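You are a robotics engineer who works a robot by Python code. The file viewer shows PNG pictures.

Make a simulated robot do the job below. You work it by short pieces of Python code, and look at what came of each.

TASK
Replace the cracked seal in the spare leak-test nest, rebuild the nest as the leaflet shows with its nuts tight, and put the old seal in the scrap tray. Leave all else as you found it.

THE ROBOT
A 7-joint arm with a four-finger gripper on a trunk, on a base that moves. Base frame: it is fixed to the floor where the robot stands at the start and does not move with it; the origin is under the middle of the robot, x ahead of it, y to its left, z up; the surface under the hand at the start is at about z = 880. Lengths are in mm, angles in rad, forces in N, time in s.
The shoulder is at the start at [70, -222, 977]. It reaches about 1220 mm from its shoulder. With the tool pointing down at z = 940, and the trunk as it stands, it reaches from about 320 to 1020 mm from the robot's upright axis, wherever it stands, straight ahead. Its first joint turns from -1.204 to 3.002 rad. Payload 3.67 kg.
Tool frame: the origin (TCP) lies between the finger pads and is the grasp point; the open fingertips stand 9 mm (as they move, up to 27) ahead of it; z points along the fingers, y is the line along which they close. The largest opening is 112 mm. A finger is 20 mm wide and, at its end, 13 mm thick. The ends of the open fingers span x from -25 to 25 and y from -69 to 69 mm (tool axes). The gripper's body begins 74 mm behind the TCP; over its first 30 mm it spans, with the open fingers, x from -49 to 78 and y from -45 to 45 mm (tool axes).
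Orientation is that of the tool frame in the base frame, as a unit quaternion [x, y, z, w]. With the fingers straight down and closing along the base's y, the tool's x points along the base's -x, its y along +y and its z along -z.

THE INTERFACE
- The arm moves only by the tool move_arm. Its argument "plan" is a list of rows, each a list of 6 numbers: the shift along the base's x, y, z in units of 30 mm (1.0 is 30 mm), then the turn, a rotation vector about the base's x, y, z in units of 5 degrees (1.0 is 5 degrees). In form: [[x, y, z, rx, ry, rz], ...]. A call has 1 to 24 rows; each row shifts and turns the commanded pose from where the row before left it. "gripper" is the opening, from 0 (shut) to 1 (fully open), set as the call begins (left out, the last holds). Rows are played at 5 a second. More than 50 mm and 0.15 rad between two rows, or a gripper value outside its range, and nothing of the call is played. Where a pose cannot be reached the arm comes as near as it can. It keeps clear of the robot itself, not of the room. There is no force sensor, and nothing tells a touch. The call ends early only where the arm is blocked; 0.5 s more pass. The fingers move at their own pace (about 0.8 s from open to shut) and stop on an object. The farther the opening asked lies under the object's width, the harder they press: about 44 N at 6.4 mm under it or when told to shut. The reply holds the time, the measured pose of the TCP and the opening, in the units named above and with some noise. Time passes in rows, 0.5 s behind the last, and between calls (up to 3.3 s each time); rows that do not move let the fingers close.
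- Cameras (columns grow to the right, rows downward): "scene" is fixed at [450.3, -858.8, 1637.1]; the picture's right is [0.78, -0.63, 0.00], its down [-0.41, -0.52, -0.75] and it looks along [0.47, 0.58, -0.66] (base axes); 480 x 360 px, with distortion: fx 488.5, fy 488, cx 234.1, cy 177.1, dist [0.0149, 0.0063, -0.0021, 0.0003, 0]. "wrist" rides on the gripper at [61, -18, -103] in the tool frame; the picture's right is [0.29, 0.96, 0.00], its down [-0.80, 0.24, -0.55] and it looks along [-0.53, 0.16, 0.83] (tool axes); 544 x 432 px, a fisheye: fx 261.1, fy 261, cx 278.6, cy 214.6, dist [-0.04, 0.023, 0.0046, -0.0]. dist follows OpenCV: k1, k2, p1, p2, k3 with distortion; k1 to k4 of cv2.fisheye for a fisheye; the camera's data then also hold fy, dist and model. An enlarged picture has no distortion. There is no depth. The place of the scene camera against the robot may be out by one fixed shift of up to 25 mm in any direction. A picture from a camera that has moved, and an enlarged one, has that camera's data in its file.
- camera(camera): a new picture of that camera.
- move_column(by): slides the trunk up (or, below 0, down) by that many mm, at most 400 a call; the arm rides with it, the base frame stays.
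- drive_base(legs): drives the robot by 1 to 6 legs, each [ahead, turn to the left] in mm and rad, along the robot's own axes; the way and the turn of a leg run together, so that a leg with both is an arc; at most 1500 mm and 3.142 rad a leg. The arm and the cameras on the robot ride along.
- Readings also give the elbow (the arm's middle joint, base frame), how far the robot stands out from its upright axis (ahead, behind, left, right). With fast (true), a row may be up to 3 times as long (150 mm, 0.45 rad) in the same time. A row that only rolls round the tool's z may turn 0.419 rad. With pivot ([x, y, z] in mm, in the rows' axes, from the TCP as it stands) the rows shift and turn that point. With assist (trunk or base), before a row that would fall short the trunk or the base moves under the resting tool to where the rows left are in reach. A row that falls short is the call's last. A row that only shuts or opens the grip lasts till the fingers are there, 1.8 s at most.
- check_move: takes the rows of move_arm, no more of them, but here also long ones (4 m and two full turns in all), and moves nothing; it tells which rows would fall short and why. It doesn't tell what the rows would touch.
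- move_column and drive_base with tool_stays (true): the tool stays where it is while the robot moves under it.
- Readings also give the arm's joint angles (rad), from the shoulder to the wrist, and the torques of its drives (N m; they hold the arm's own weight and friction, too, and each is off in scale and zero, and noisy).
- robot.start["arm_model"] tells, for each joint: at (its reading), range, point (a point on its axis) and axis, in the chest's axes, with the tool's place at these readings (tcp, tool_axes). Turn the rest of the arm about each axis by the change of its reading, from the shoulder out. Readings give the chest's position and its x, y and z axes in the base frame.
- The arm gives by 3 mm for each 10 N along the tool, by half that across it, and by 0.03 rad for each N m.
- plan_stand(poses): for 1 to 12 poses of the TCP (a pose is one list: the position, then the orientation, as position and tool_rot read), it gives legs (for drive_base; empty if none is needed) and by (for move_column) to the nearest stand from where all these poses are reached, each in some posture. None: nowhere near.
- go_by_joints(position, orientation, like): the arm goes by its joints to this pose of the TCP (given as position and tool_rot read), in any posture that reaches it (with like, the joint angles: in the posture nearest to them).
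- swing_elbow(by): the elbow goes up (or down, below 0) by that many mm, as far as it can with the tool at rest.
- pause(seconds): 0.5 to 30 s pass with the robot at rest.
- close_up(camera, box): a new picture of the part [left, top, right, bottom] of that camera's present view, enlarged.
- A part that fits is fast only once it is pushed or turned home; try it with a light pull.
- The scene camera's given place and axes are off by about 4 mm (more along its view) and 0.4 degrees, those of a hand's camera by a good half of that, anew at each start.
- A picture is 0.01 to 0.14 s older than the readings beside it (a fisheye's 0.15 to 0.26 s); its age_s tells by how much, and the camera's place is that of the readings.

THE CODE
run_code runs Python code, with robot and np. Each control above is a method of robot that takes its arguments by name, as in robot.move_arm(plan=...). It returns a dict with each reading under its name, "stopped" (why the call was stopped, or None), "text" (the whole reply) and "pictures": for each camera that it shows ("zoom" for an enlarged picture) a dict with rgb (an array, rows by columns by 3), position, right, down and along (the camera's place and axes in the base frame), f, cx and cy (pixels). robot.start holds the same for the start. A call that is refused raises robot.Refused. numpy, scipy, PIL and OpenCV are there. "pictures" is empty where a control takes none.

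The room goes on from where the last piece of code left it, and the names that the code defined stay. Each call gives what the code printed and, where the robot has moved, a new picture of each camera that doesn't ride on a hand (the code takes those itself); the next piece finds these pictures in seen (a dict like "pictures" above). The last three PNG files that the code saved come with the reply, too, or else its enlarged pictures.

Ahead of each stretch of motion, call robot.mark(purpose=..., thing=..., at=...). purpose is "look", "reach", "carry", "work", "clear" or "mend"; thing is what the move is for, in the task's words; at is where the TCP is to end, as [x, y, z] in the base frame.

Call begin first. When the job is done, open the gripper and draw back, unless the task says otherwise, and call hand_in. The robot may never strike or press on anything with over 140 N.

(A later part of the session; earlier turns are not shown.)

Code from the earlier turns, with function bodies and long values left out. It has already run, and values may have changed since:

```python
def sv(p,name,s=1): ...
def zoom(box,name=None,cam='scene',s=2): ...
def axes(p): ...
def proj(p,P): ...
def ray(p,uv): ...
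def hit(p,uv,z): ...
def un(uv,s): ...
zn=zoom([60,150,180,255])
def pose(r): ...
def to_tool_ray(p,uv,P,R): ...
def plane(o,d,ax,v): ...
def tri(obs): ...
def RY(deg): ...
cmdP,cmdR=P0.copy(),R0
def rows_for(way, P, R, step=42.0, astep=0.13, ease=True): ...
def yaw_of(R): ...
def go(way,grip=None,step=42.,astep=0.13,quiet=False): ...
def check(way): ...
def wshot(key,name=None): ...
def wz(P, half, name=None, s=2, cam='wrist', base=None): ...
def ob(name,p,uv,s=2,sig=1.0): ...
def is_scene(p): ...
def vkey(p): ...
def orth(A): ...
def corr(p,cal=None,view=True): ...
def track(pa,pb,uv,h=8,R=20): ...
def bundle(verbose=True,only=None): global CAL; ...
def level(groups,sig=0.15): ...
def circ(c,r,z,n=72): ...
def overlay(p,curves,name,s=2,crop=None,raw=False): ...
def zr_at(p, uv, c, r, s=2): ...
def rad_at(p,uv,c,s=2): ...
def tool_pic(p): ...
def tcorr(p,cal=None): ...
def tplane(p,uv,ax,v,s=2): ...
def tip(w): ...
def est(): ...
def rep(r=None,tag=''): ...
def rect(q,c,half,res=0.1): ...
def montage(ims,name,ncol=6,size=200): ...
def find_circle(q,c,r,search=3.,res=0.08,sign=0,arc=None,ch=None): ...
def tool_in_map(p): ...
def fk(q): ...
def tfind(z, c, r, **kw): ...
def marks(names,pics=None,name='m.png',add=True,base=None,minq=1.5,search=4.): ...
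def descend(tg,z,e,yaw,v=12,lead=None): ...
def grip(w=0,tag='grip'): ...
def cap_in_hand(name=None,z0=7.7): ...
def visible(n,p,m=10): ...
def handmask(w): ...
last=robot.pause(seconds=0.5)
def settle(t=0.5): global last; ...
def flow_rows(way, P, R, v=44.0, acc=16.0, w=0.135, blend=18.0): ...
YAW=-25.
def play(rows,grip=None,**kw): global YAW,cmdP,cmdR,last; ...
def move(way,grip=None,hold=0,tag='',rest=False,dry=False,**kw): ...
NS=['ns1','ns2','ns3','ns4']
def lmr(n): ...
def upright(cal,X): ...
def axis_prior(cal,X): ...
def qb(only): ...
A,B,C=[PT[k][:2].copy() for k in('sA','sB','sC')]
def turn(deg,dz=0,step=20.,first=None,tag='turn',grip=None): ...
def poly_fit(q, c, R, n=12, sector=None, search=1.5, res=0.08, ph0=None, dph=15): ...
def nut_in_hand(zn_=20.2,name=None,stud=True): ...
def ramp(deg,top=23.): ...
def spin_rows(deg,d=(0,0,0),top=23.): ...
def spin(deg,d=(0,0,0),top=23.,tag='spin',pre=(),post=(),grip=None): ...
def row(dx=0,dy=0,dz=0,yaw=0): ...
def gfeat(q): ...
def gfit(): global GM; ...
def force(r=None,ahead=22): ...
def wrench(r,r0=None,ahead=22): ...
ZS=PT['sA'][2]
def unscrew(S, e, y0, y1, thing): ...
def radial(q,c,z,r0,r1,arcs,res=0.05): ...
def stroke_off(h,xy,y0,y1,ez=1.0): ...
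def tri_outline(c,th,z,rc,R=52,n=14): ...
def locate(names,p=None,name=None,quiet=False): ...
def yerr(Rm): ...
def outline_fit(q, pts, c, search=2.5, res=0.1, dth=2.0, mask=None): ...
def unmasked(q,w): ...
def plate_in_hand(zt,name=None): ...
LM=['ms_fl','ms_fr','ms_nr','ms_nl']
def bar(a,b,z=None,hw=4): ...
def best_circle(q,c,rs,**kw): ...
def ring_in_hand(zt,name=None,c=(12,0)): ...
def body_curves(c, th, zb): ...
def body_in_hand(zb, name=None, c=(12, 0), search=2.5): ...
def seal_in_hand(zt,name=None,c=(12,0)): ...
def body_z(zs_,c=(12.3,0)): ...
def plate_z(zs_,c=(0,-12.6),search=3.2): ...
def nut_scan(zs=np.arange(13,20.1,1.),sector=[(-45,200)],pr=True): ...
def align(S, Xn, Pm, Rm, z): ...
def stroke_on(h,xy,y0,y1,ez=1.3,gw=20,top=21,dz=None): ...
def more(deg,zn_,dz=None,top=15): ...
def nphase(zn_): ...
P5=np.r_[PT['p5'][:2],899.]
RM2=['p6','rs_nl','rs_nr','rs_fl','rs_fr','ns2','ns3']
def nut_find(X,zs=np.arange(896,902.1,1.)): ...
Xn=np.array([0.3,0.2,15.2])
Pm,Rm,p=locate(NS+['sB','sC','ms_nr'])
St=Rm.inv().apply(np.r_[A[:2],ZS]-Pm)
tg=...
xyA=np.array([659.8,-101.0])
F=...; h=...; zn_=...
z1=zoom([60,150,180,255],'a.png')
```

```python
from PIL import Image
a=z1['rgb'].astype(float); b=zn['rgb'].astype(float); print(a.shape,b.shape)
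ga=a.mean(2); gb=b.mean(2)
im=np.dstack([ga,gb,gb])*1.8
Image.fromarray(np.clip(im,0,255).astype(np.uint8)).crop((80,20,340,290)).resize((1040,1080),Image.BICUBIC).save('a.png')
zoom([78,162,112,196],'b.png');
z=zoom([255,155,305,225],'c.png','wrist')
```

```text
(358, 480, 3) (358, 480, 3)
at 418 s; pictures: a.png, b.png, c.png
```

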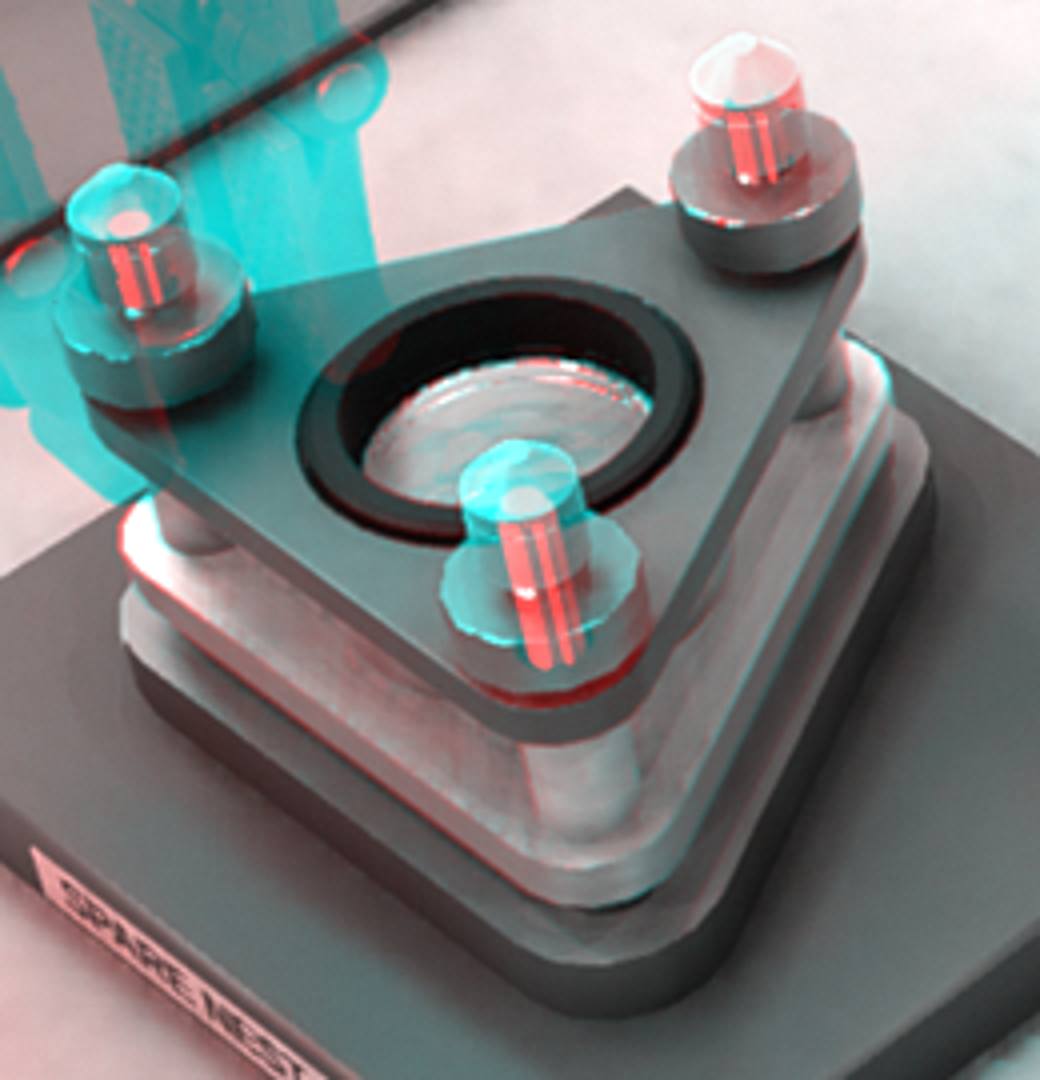

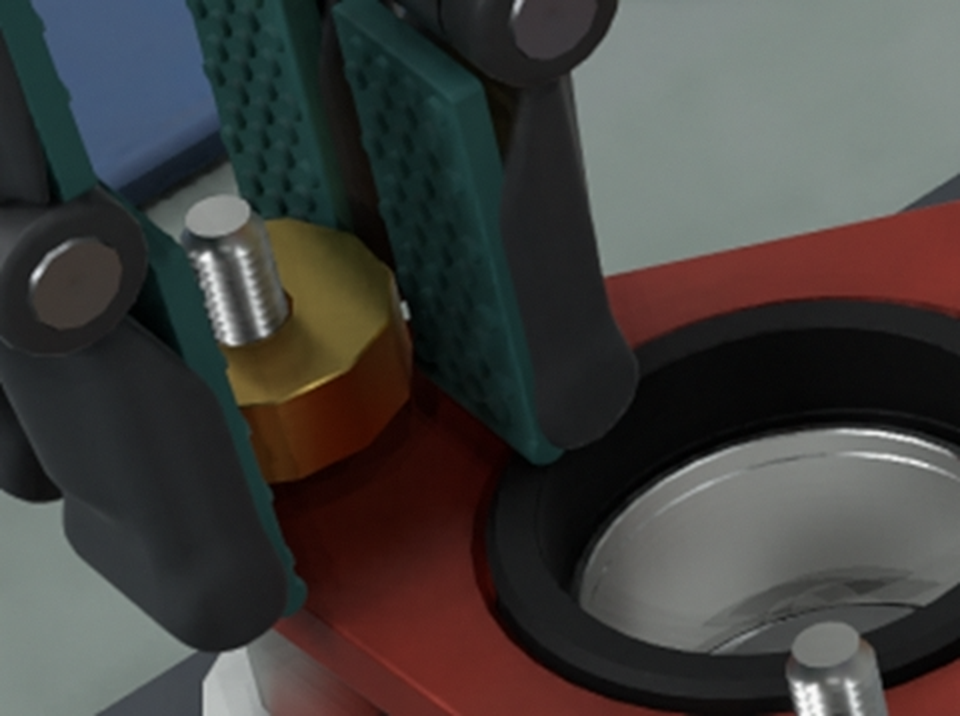

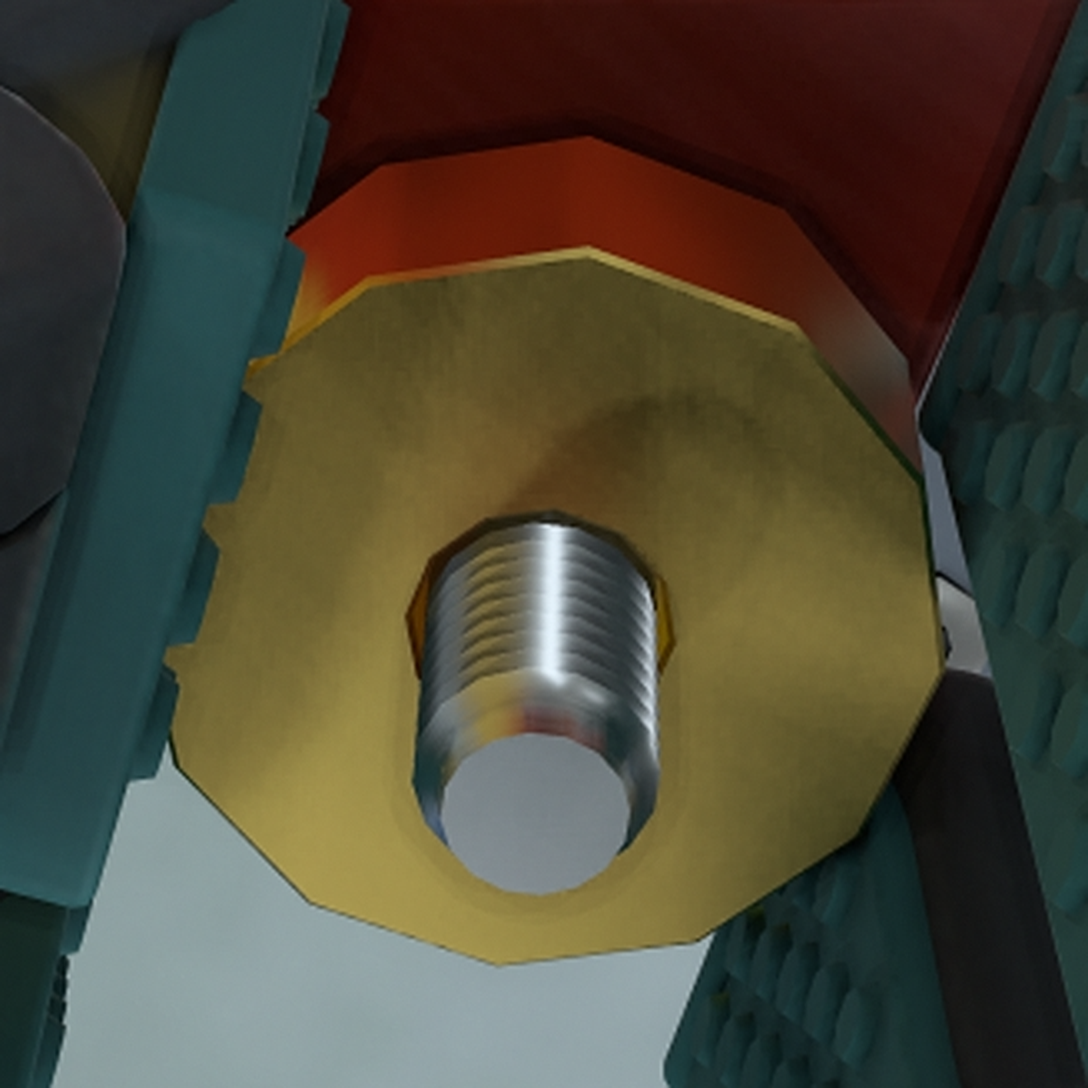

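```python
robot.mark(purpose='mend',thing='nut',at=[A[0],A[1],989])
nphase(zn_)
h,F,ph=more(15,zn_,top=8); nphase(zn_)
```

```text
nut phase in hand 20.0 in room 16.7 / 16.6 F [4.75 2.64 1.05 0.26] w 25.8
t 419.2 YAW -248.0 pos [659.4, -100.9, 987.4] F [ 6.17  2.29 -0.45 -0.16] w 25.8 tau7 -0.14 lag -1.7
  nut in hand [-0.82  0.22 16.27] phase 21 q 3.5 stud over nut 11.9 (q 2.9)
   nut phase in hand 21.0 in room 29.8 / 29.8 F [ 4.62  1.79  1.18 -0.16] w 25.8
at 420 s; pictures: scene, b.png
```

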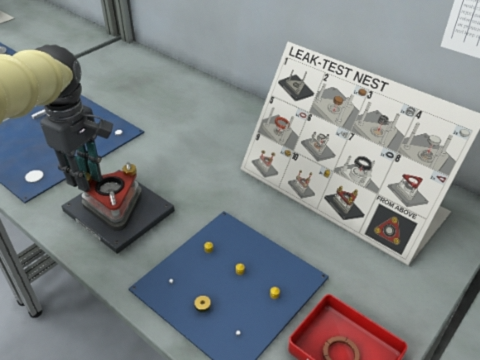

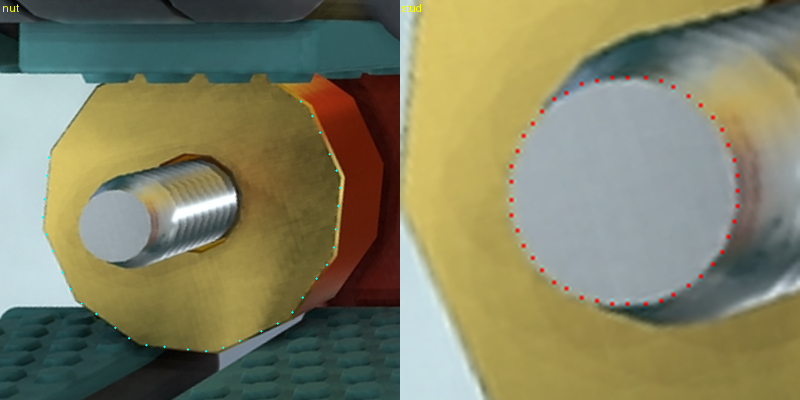

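```python
h,F,ph=more(45,zn_,top=15)
h,F,ph=more(135,zn_,top=21)
h,F,ph=more(-165,zn_,top=21); nphase(zn_)
```

```text
t 420.8 YAW -203.0 pos [660.0, -100.4, 988.8] F [ 3.64  3.6  -1.   -0.09] w 25.8 tau7 -0.03 lag -1.1
  nut in hand [-0.58  0.3  16.27] phase 20 q 3.1 stud over nut 12.3 (q 3.1)
t 422.7 YAW -68.0 pos [659.6, -100.0, 988.4] F [ 2.9   4.74  2.03 -0.09] w 25.8 tau7 -0.06 lag -1.1
  nut in hand [-0.5   0.46 16.27] phase 21 q 3.6 stud over nut 12.0 (q 3.8)
t 424.8 YAW -233.0 pos [659.3, -100.8, 987.9] F [ 5.55  0.61  0.77 -0.07] w 25.9 tau7 -0.04 lag -0.9
  nut in hand [-1.78  0.3  16.27] phase 17 q 3.2 stud over nut 12.0 (q 2.7)
   nut phase in hand 18.0 in room 18.1 / 18.1 F [ 5.59 -0.88 -0.09 -0.07] w 25.9
at 425 s; pictures: scene, b.png
```

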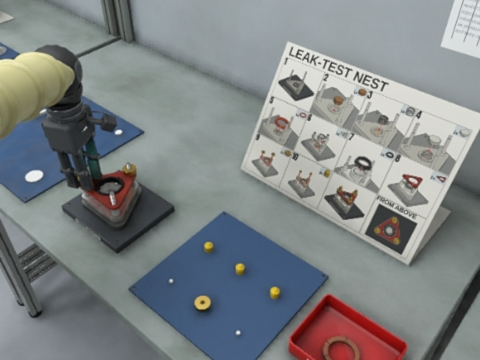

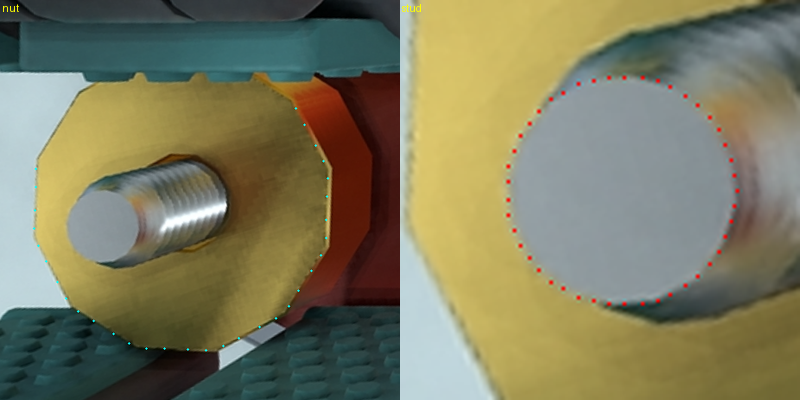

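```python
h,F,ph=more(-35,zn_,top=12); nphase(zn_)
```

```text
t 426.5 YAW -268.0 pos [659.4, -100.7, 988.6] F [5.02 1.7  1.48 0.2 ] w 24.9 tau7 0.22 lag -0.4
  nut in hand [-0.18  0.3  16.27] phase 16 q 3.5 stud over nut 12.6 (q 3.0)
   nut phase in hand 17.0 in room 14.5 / 14.5 F [5.12 2.08 1.11 0.15] w 24.9
at 427 s; pictures: scene, b.png
```

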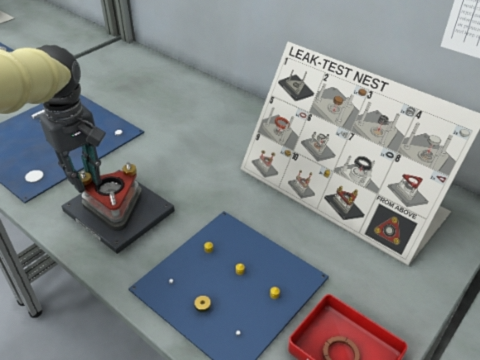

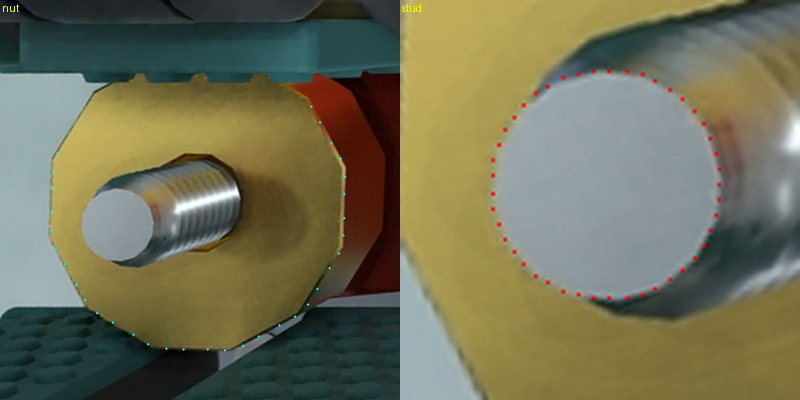

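```python
d=np.r_[660.6,-100.8,987.4]-cmdP
play([row(*d),row()]+spin_rows(-165-YAW),38); settle()
Pm,Rm,p=locate(NS+['sA','sB','sC']+LM)
print('stud in tool',Rm.inv().apply(np.r_[A[:2],ZS]-Pm))
print(nut_scan(zs=np.arange(14,18.6,.5),sector=None))
print(nut_in_hand(16.5,'a.png'))
```

```text
located [ 656.99 -100.1   988.39] [  -0.08   -0.22 -165.21] err [-3.61  0.7   0.99] res {'ns3': 0.9, 'ns4': 0.7, 'sA': 0.4, 'sB': 0.7, 'sC': 0.7, 'ms_nr': 1.0}
stud in tool [ 0.79 -0.24  3.37]
    [ 1.52 -0.08 14.  ] 0.0 3.27
    [ 1.44 -0.   14.5 ] 0.0 3.3
    [ 1.2 -0.  15. ] 0.0 3.46
    [ 0.96 -0.32 15.5 ] 0.0 3.8
    [ 0.72 -0.   16.  ] 0.0 3.94
    [ 0.48 -0.   16.5 ] 0.0 4.16
    [ 0.24  0.08 17.  ] 0.0 4.15
    [-0.24  0.08 17.5 ] 0.0 4.22
    [-0.4   0.08 18.  ] 0.0 4.3
    [-0.64  0.16 18.5 ] 0.0 4.25
(array([-0.4 ,  0.08, 18.  ]), np.float64(0.0))
  nut in hand [ 0.46 -0.26 16.5 ] phase 1 q 3.7 stud over nut 12.6 (q 2.4)
(array([ 0.46, -0.26, 16.5 ]), np.float64(1.0), np.float64(12.623041105743482))
at 430 s; pictures: scene, b.png, a.png
```

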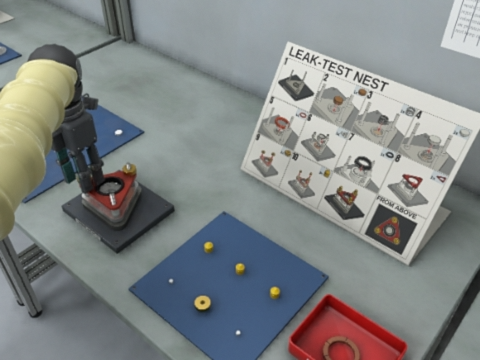

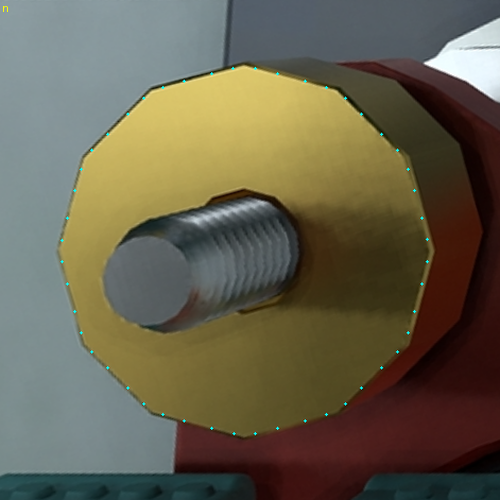

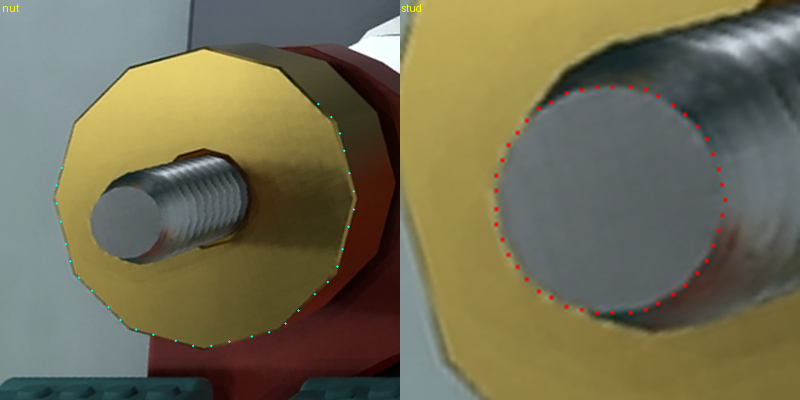

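```python
d=cmdR.apply([0.5,-0.1,0])
play([row(d[0],d[1],0.3),row(),row()],0); zn_=16.1; nphase(zn_)
for i in range(2):
    h,F,ph=more(-12,zn_,top=8); nphase(zn_)
    if F[3]>0.42: break
```

```text
nut phase in hand 1.0 in room 13.8 / 13.7 F [-2.27  0.26 -0.47 -0.02] w 25.2
t 431.8 YAW -177.0 pos [658.6, -99.8, 987.9] F [-2.37  0.86 -0.34  0.17] w 25.2 tau7 0.22 lag -0.4
  nut in hand [ 0.22  0.22 16.1 ] phase 0 q 3.4 stud over nut 12.7 (q 2.6)
   nut phase in hand 0.0 in room 2.5 / 2.5 F [-1.38  0.93 -1.94 -0.07] w 25.2
t 433.0 YAW -189.0 pos [658.5, -99.8, 987.8] F [ 0.59  5.16 -1.56 -0.08] w 25.2 tau7 -0.02 lag -0.3
  nut in hand [ 0.14 -0.02 16.1 ] phase 2 q 3.1 stud over nut 12.5 (q 2.7)
   nut phase in hand 2.0 in room 18.7 / 18.6 F [ 0.97  3.83 -2.4   0.07] w 25.2
at 433 s; pictures: scene, b.png
```

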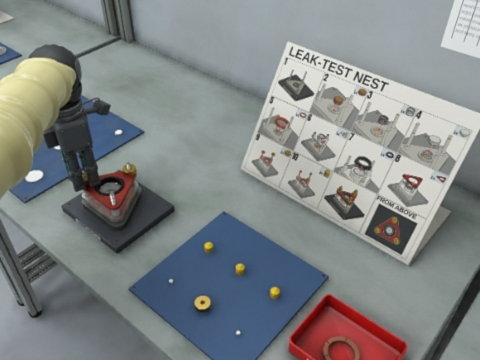

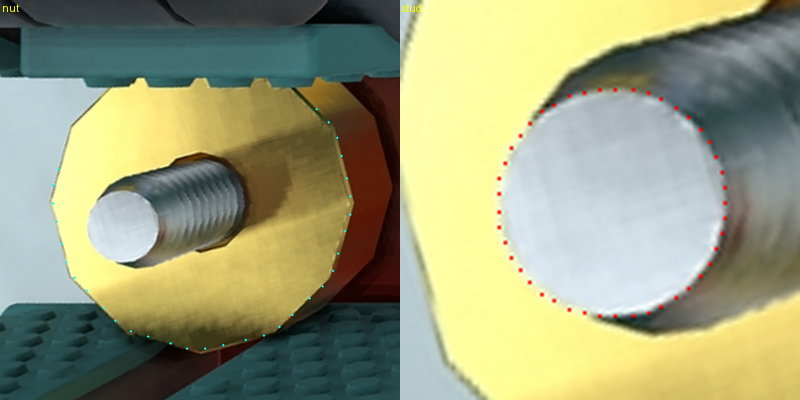

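```python
robot.mark(purpose='work',thing='nut',at=[A[0],A[1],988.5])
h,F,ph=more(-76,zn_,top=21)
xyA=np.array([660.4,-100.8])
if F[3]<0.25 and abs((ph+15)%30-15)<4:
    h,F,zn_,X=stroke_on(12.9,xyA,50,-265,gw=0)
z=zoom([225,110,345,230],'a.png','wrist')
```

```text
t 434.8 YAW -265.0 pos [659.7, -100.0, 987.2] F [ 3.71  2.88 -0.64  0.18] w 25.2 tau7 0.13 lag 0.1
  nut in hand [ 0.46  0.22 16.1 ] phase 1 q 3.5 stud over nut 12.8 (q 2.8)
t 442.7 at grip [ 658.6 -100.6  989. ] end [659.9, -100.7, 988.8] cmd [ 660.4 -100.8  986.8] F [ 2.2  -0.73  3.88  0.04] w 25.4 zn 17.4 tau7 0.08 lag -0.8
  nut in hand [-0.18  0.14 17.37] phase 14 q 3.7 stud over nut 14.0 (q 2.7)
at 443 s; pictures: scene, b.png, a.png
```

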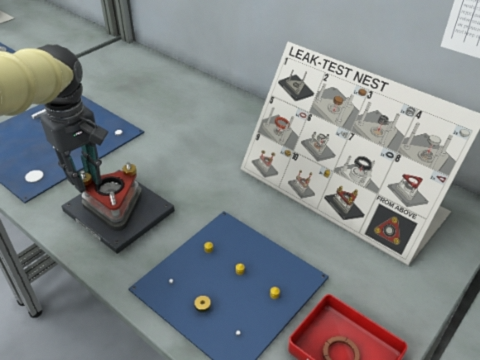

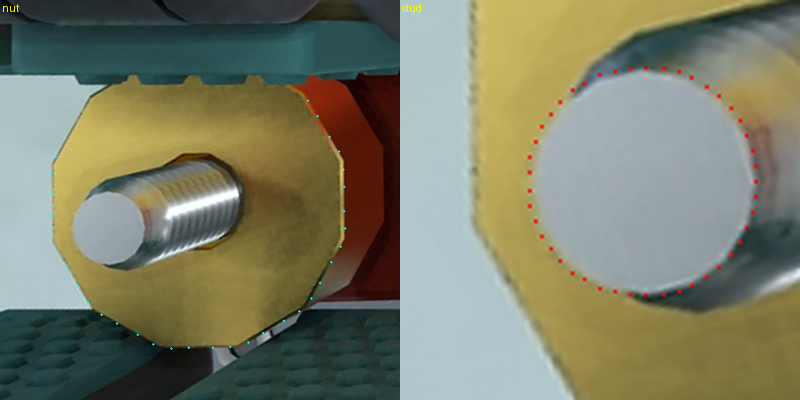

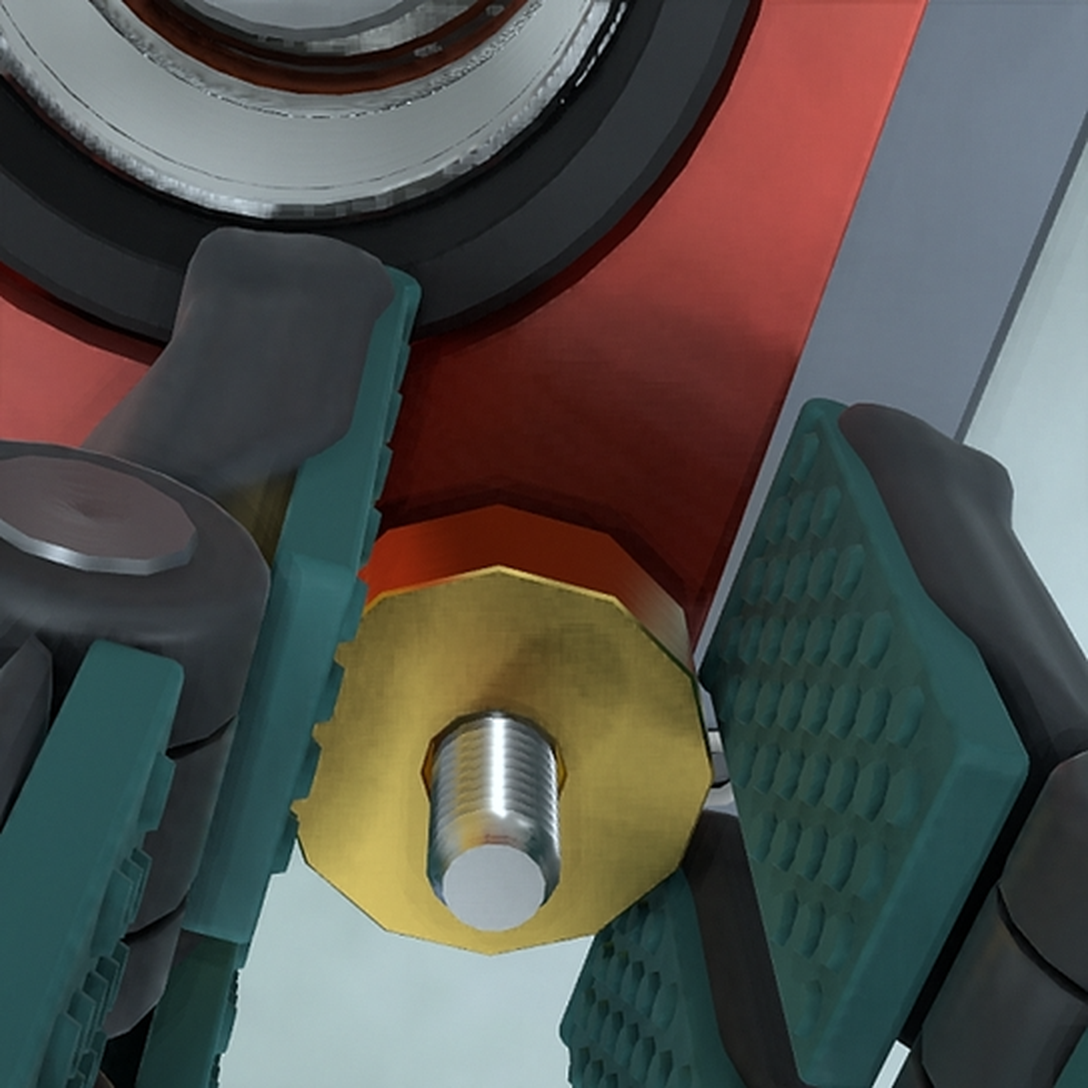

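```python
h,F,zn_,X=stroke_on(14.0,xyA,20,-55,ez=1.0,gw=0,dz=-0.2); ph0=None
while abs(F[3])<0.3 and YAW>-230:
    h,F,ph=more(-40,zn_,top=20)
    if ph0 is None: ph0=ph
    if abs((ph-ph0+15)%30-15)>4: break
nphase(zn_)
z=zoom([225,110,345,230],'a.png','wrist')
```

```text
t 448.4 at grip [659.2 -99.9 987.6] end [661.3, -100.5, 988.0] cmd [ 660.4  -100.8   987.46] F [-0.09  1.87  1.64 -0.09] w 25.4 zn 17.6 tau7 -0.08 lag -0.6
  nut in hand [ 0.62 -0.02 17.64] phase 28 q 3.5 stud over nut 14.3 (q 2.8)
t 449.2 YAW -95.0 pos [661.3, -100.5, 987.9] F [3.74 1.59 1.69 0.38] w 25.4 tau7 0.4 lag 0.2
  nut in hand [ 0.7   0.06 17.64] phase 29 q 3.2 stud over nut 14.4 (q 3.1)
   nut phase in hand 28.0 in room 27.1 / 27.1 F [4.58 3.06 0.72 0.33] w 25.4
at 450 s; pictures: scene, b.png, a.png
```

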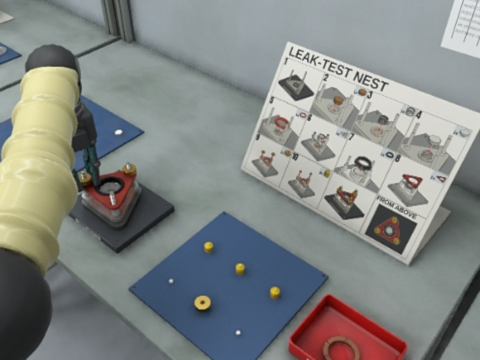

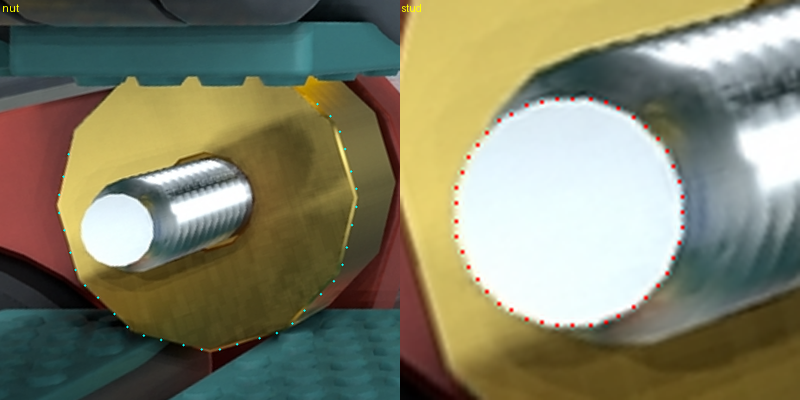

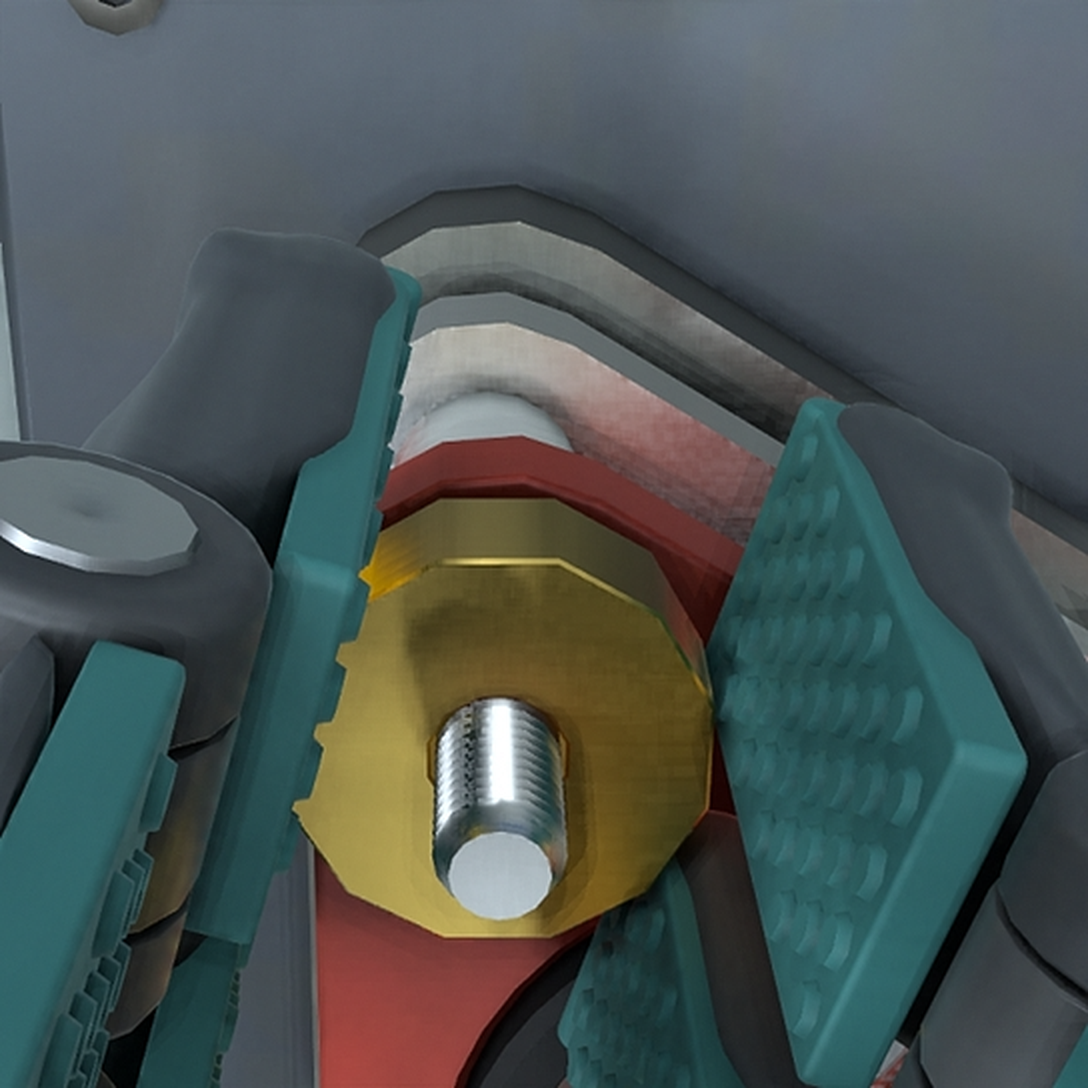

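```python
h,F,ph=more(-20,zn_,dz=0,top=10); a1=nphase(zn_)
h,F,ph=more(-12,zn_,dz=0,top=8); a2=nphase(zn_)
```

```text
t 450.5 YAW -115.0 pos [661.4, -100.5, 987.8] F [1.99 3.82 3.64 0.82] w 25.5 tau7 0.83 lag 1.1
  nut in hand [ 0.62  0.06 17.64] phase 24 q 3.1 stud over nut 14.1 (q 2.2)
   nut phase in hand 24.0 in room 11.6 / 11.7 F [1.44 3.93 5.02 0.54] w 25.5
t 451.9 YAW -127.0 pos [661.4, -100.5, 987.7] F [-0.25  5.2   1.42  0.96] w 25.5 tau7 1.01 lag 1.3
  nut in hand [ 0.62  0.06 17.64] phase 22 q 3.2 stud over nut 14.5 (q 1.9)
   nut phase in hand 21.0 in room 2.4 / 2.4 F [2.05 4.61 1.17 0.05] w 25.5
at 452 s; pictures: scene, b.png
```

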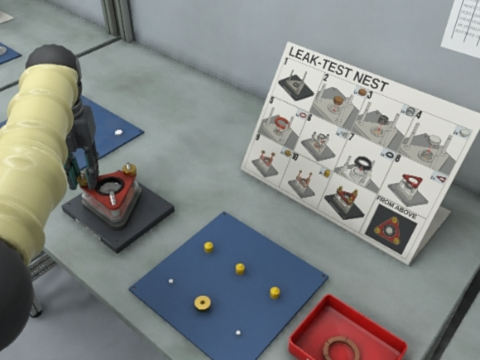

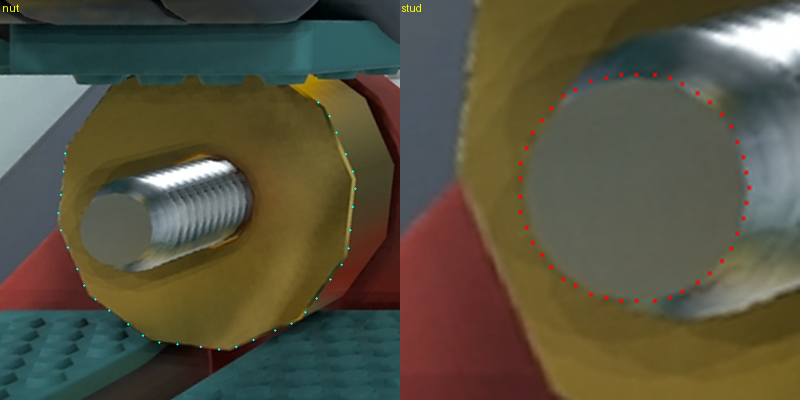

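```python
robot.mark(purpose='clear',thing='nut',at=[A[0],A[1],1025])
play([row()],44); z=zoom([225,125,345,245],None,'wrist')
robot.mark(purpose='reach',thing='nut',at=[P5[0],P5[1],914.5])
way=[(np.r_[cmdP[:2],1030],YAW,30),((P5[0]-5,P5[1]+60,1005),-55),((P5[0]+1.8,P5[1]-0.5,945),-40,25)]
rows=flow_rows(way,cmdP,cmdR,blend=22,w=0.145); print(np.c_[np.cumsum(np.array(rows)[:,:3]*30,0)+cmdP,np.cumsum(np.array(rows)[:,5]*5)+YAW])
move(way,w=0.145,blend=22,rest=True)
Pm,Rm,p=locate(RM2+['p4'],name='m.png')
o=nut_find(P5,zs=np.arange(897,900.1,1.)); sv(p,'a.png',2); print(P5)
```

```text
[[ 660.4  -100.8  1001.14 -127.  ]
 [ 661.13 -107.2  1026.75 -125.37]
 [ 664.45 -136.2  1026.87 -117.99]
 [ 668.14 -168.55 1024.01 -109.75]
 [ 671.84 -200.9  1021.15 -101.51]
 [ 675.54 -233.26 1018.29  -93.27]
 [ 679.24 -265.61 1015.43  -85.03]
 [ 682.93 -297.96 1012.57  -76.79]
 [ 686.63 -330.31 1009.7   -68.55]
 [ 690.27 -362.13 1006.89  -60.45]
 [ 692.91 -385.31 1000.4   -54.58]
 [ 694.97 -403.59  985.1   -50.02]
 [ 696.94 -421.14  967.69  -45.67]
 [ 698.77 -437.4   951.57  -41.64]
 [ 699.51 -444.02  945.    -40.  ]]
 t 456.9 cmd [ 699.51 -444.02  945.  ] read [ 698.1 -445.1  944.4] cam [ 697.87 -445.48  944.68] err [-1.64 -1.46 -0.32] rpy [  0.08   0.05 -40.72] cmdyaw -40.0 grip 44.3 stop None
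    q [ 2.17  1.14  1.17  1.76  1.84  1.68 -1.84] tau [ 30.16 -15.04  23.14  -3.    -0.08  -0.07   0.11]
  located [ 698.08 -444.25  945.23] [  0.19   0.05 -40.66] err [-1.44 -0.23  0.23] res {'rs_nr': 0.3, 'rs_fl': 0.5, 'p4': 0.5}
   897.0 [ 698.03 -443.45  897.  ] 8.0 3.23
   898.0 [ 697.71 -443.28  898.  ] 8.0 3.66
   899.0 [ 697.31 -443.12  899.  ] 8.0 3.46
   900.0 [ 696.91 -442.95  900.  ] 6.0 2.68
[ 697.71 -443.52  899.  ]
at 457 s; pictures: scene, m.png, b.png, a.png
```

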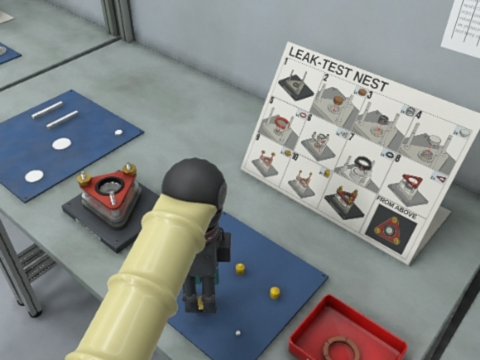

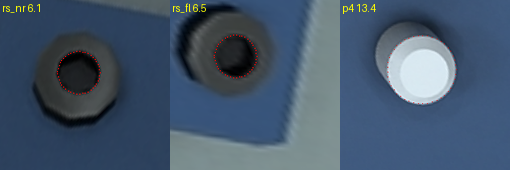

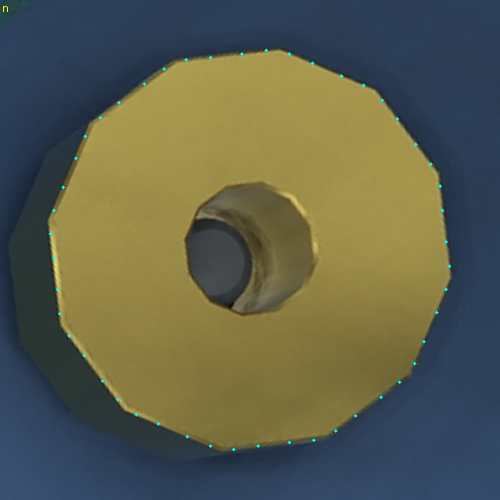

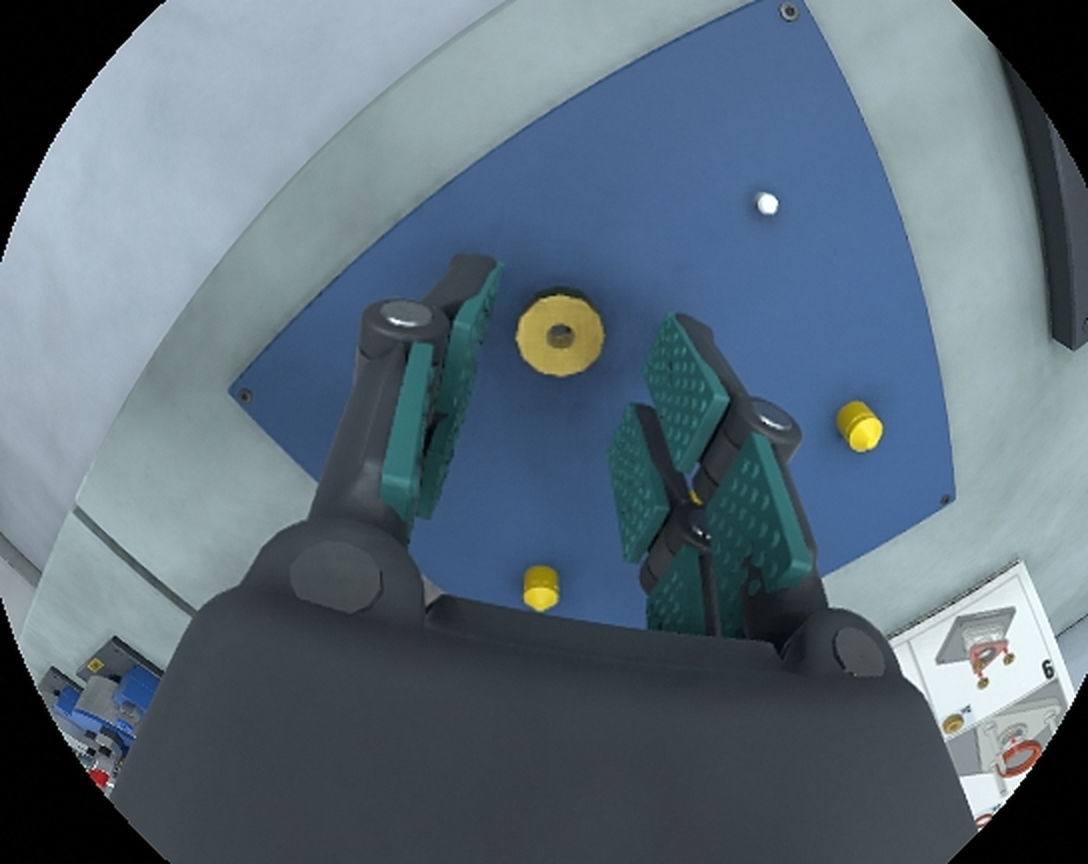

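```python
e=np.array([-2.1,0.2,0.7])
descend(np.array([697.6,-443.2]),914.2,e,-21.5,v=14); settle(); print(force())
Xs,ph=nut_scan(zs=np.arange(14,18.1,.5),sector=None); print(Xs,ph)
```

```text
t 459.2 cmd [ 699.7 -443.4  913.5] read [ 699.1 -442.7  913.9] cam [ 697.55 -443.69  912.67] err [-2.15 -0.29 -0.83] rpy [ -0.08   0.   -21.89] cmdyaw -21.5 grip 44.3 stop None
    q [ 2.12  1.15  1.19  1.79  1.8   1.64 -2.16] tau [ 30.34 -14.35  23.79  -1.83  -0.09  -0.08   0.15]
[-0.07  0.11  0.6   0.08]
    [ 0.88  0.08 14.  ] 0.0 4.4
    [ 0.64  0.16 14.5 ] 0.0 5.01
    [ 0.4   0.24 15.  ] 0.0 5.19
    [ 0.08  0.32 15.5 ] 0.0 4.99
    [-0.4   0.48 16.  ] 0.0 4.76
    [-0.64  0.56 16.5 ] 0.0 4.99
    [-0.88  0.64 17.  ] 0.0 4.65
    [-1.2   0.72 17.5 ] 0.0 3.9
    [-1.12  0.72 18.  ] 15.0 3.29
[ 0.4   0.24 15.  ] 0.0
at 460 s; pictures: scene, b.png
```

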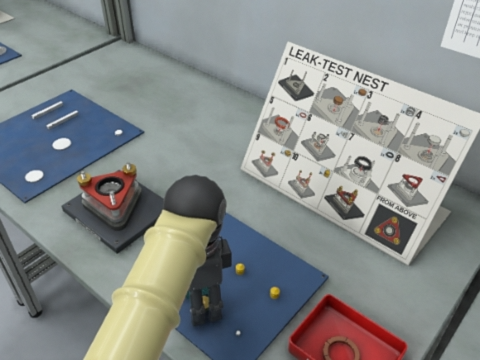

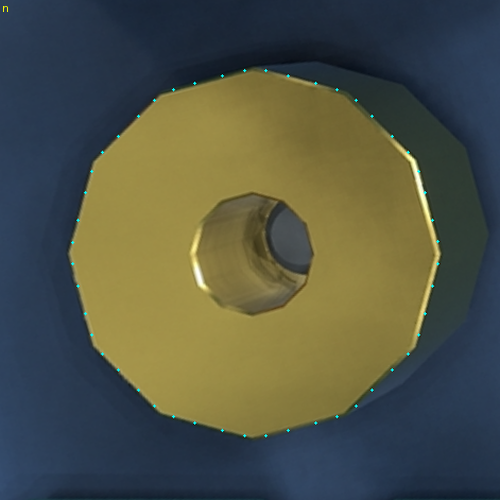

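```python
grip(20)
if 24.5<last['grip_width']<26:
    robot.mark(purpose='carry',thing='nut',at=[C[0],C[1],991])
    way=[(np.r_[cmdP[:2],935],YAW,18),((690,-340,1025),5),((C[0]+2.3,C[1]-1.8,1036),38),((C[0]+2.3,C[1]-1.8,1017.5),43,12)]
    move(way,w=0.145,blend=25,rest=True)
    Pm,Rm,p=locate(NS+['sA','sB']+LM+['rs_nl','p4'],name='m.png')
    print(nut_scan(zs=np.arange(14.5,16.6,.5)))
    sv(p,'a.png',2)
    print('stud in tool',Rm.inv().apply(np.r_[C[:2],ZS]-Pm))
```

```text
grip width 25.1 wrench [-0.46 -0.55  1.64  0.1 ]
 t 464.0 cmd [ 676.51 -189.78 1017.5 ] read [ 675.4 -188.6 1017.1] cam [ 672.74 -188.18 1016.71] err [-3.77  1.6  -0.79] rpy [ 0.02  0.09 42.59] cmdyaw 43.0 grip 25.1 stop None
    q [ 2.11  0.82  1.4   1.85  1.99  1.69 -2.86] tau [35.95 -6.1  22.76 -5.39  0.02  0.01  0.09]
  located [ 673.46 -188.54 1017.55] [-0.06  0.11 42.61] err [-3.05  1.24  0.05] res {'ns2': 1.9, 'ns3': 0.5, 'ns4': 0.5, 'ms_nr': 1.4, 'ms_nl': 2.1}
    [ 0.32  0.08 14.5 ] 0.0 2.76
    [ 0.08  0.24 15.  ] 29.0 2.92
    [-0.08  0.4  15.5 ] 28.0 2.97
    [-0.64  0.48 16.  ] 29.0 3.09
    [-0.88  0.64 16.5 ] 29.0 3.33
(array([-0.88,  0.64, 16.5 ]), np.float64(29.0))
stud in tool [-0.99 -0.07 32.52]
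at 464 s; pictures: scene, m.png, b.png, a.png
```

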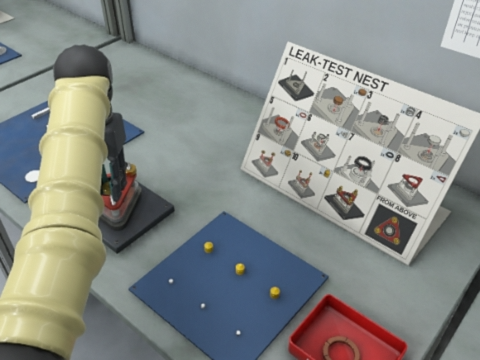

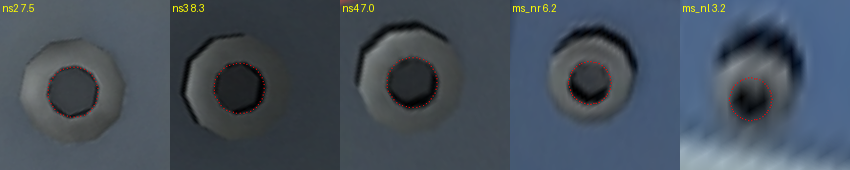

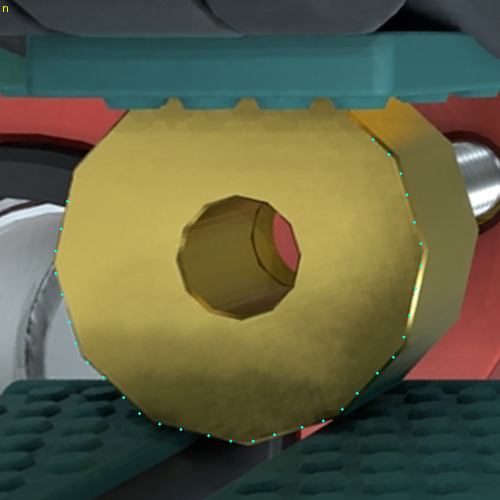

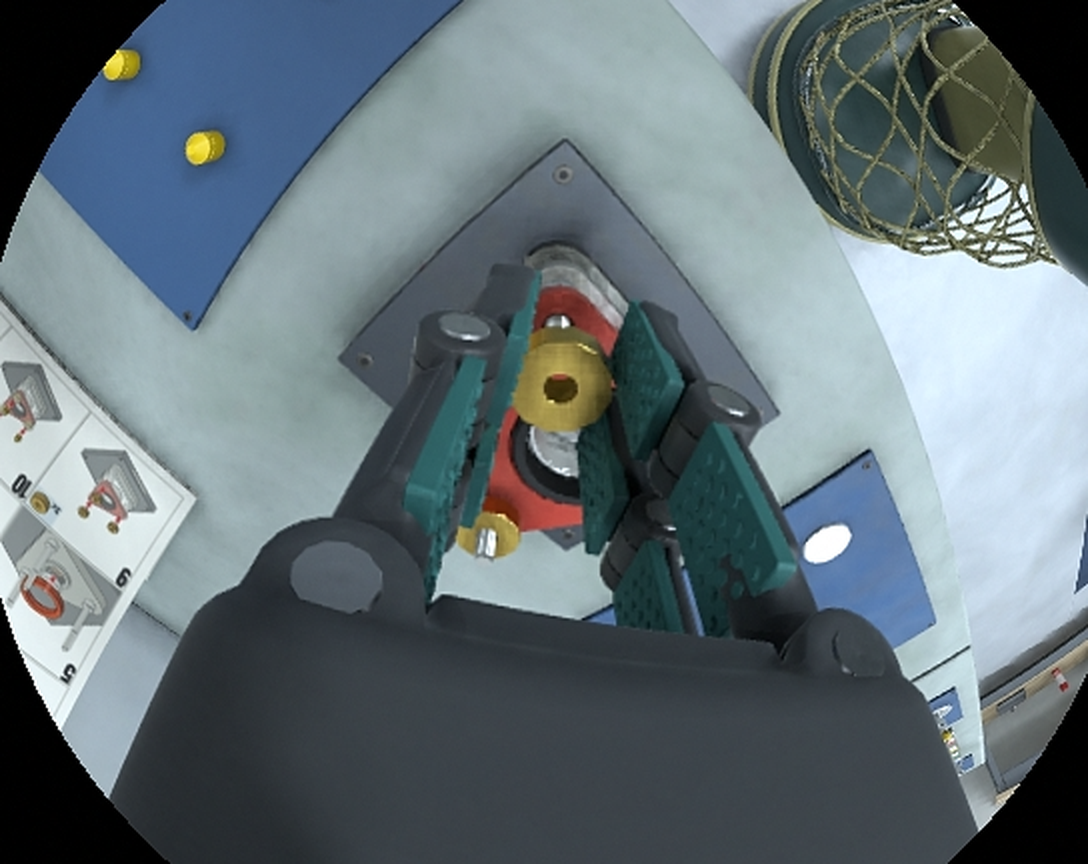

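```python
Xn=np.array([0.2,0.2,15.0]); LC=['ns2','ns3','ns4','ms_nr']
tg=align(C,Xn,Pm,Rm,1010.0); tg[2]=1009.0; print(tg)
move([(np.r_[tg[:2],cmdP[2]-1.5],YAW,2.5),(tg,YAW,4)],blend=1,rest=True)
F=force(); print(F)
Pm,Rm,p=locate(LC); St=Rm.inv().apply(np.r_[C[:2],ZS]-Pm); print('stud in tool',St)
if F[2]<3.5 and Pm[2]<1011.5:
    tg=align(C,Xn,Pm,Rm,990); tg[2]=988.3
    move([(tg,YAW,8)],rest=True); print(force())
    print(nut_in_hand(15.0,'b.png'))
z=zoom([225,110,345,230],'a.png','wrist')
```

```text
[ 677.57 -189.19 1009.  ]
 t 465.5 cmd [ 677.57 -189.19 1009.  ] read [ 676.4 -188.5 1008.6] cam [ 674.71 -188.3  1009.88] err [-2.85  0.88  0.88] rpy [ 0.16  0.06 42.69] cmdyaw 43.0 grip 25.1 stop None
    q [ 2.11  0.82  1.39  1.85  1.98  1.68 -2.86] tau [35.71 -4.23 21.66 -6.03 -0.59  0.12  0.11]
[-1.59  1.97  0.35  0.09]
  located [ 675.32 -188.43 1009.45] [ 0.14  0.06 42.68] err [-2.25  0.75  0.45] res {'ns2': 0.8, 'ns3': 0.8, 'ns4': 0.1, 'ms_nr': 0.6}
stud in tool [ 0.48  1.02 24.43]
 t 466.8 cmd [ 676.8  -188.77  988.3 ] read [ 675.1 -189.7  989.9] cam [ 674.78 -187.79  990.36] err [-2.02  0.98  2.06] rpy [-0.08 -0.08 42.61] cmdyaw 43.0 grip 25.1 stop None
    q [ 2.09  0.83  1.38  1.88  1.96  1.65 -2.85] tau [32.05 -6.47 20.38 -2.77  1.15  0.25  0.07]
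[ 4.59 -1.29  5.38  0.06]
  nut in hand [ 0.14  0.22 15.  ] phase 28 q 3.4 stud over nut 9.3 (q 3.5)
(array([ 0.14,  0.22, 15.  ]), np.float64(28.0), np.float64(9.286842918088638))
at 467 s; pictures: scene, b.png, a.png
```

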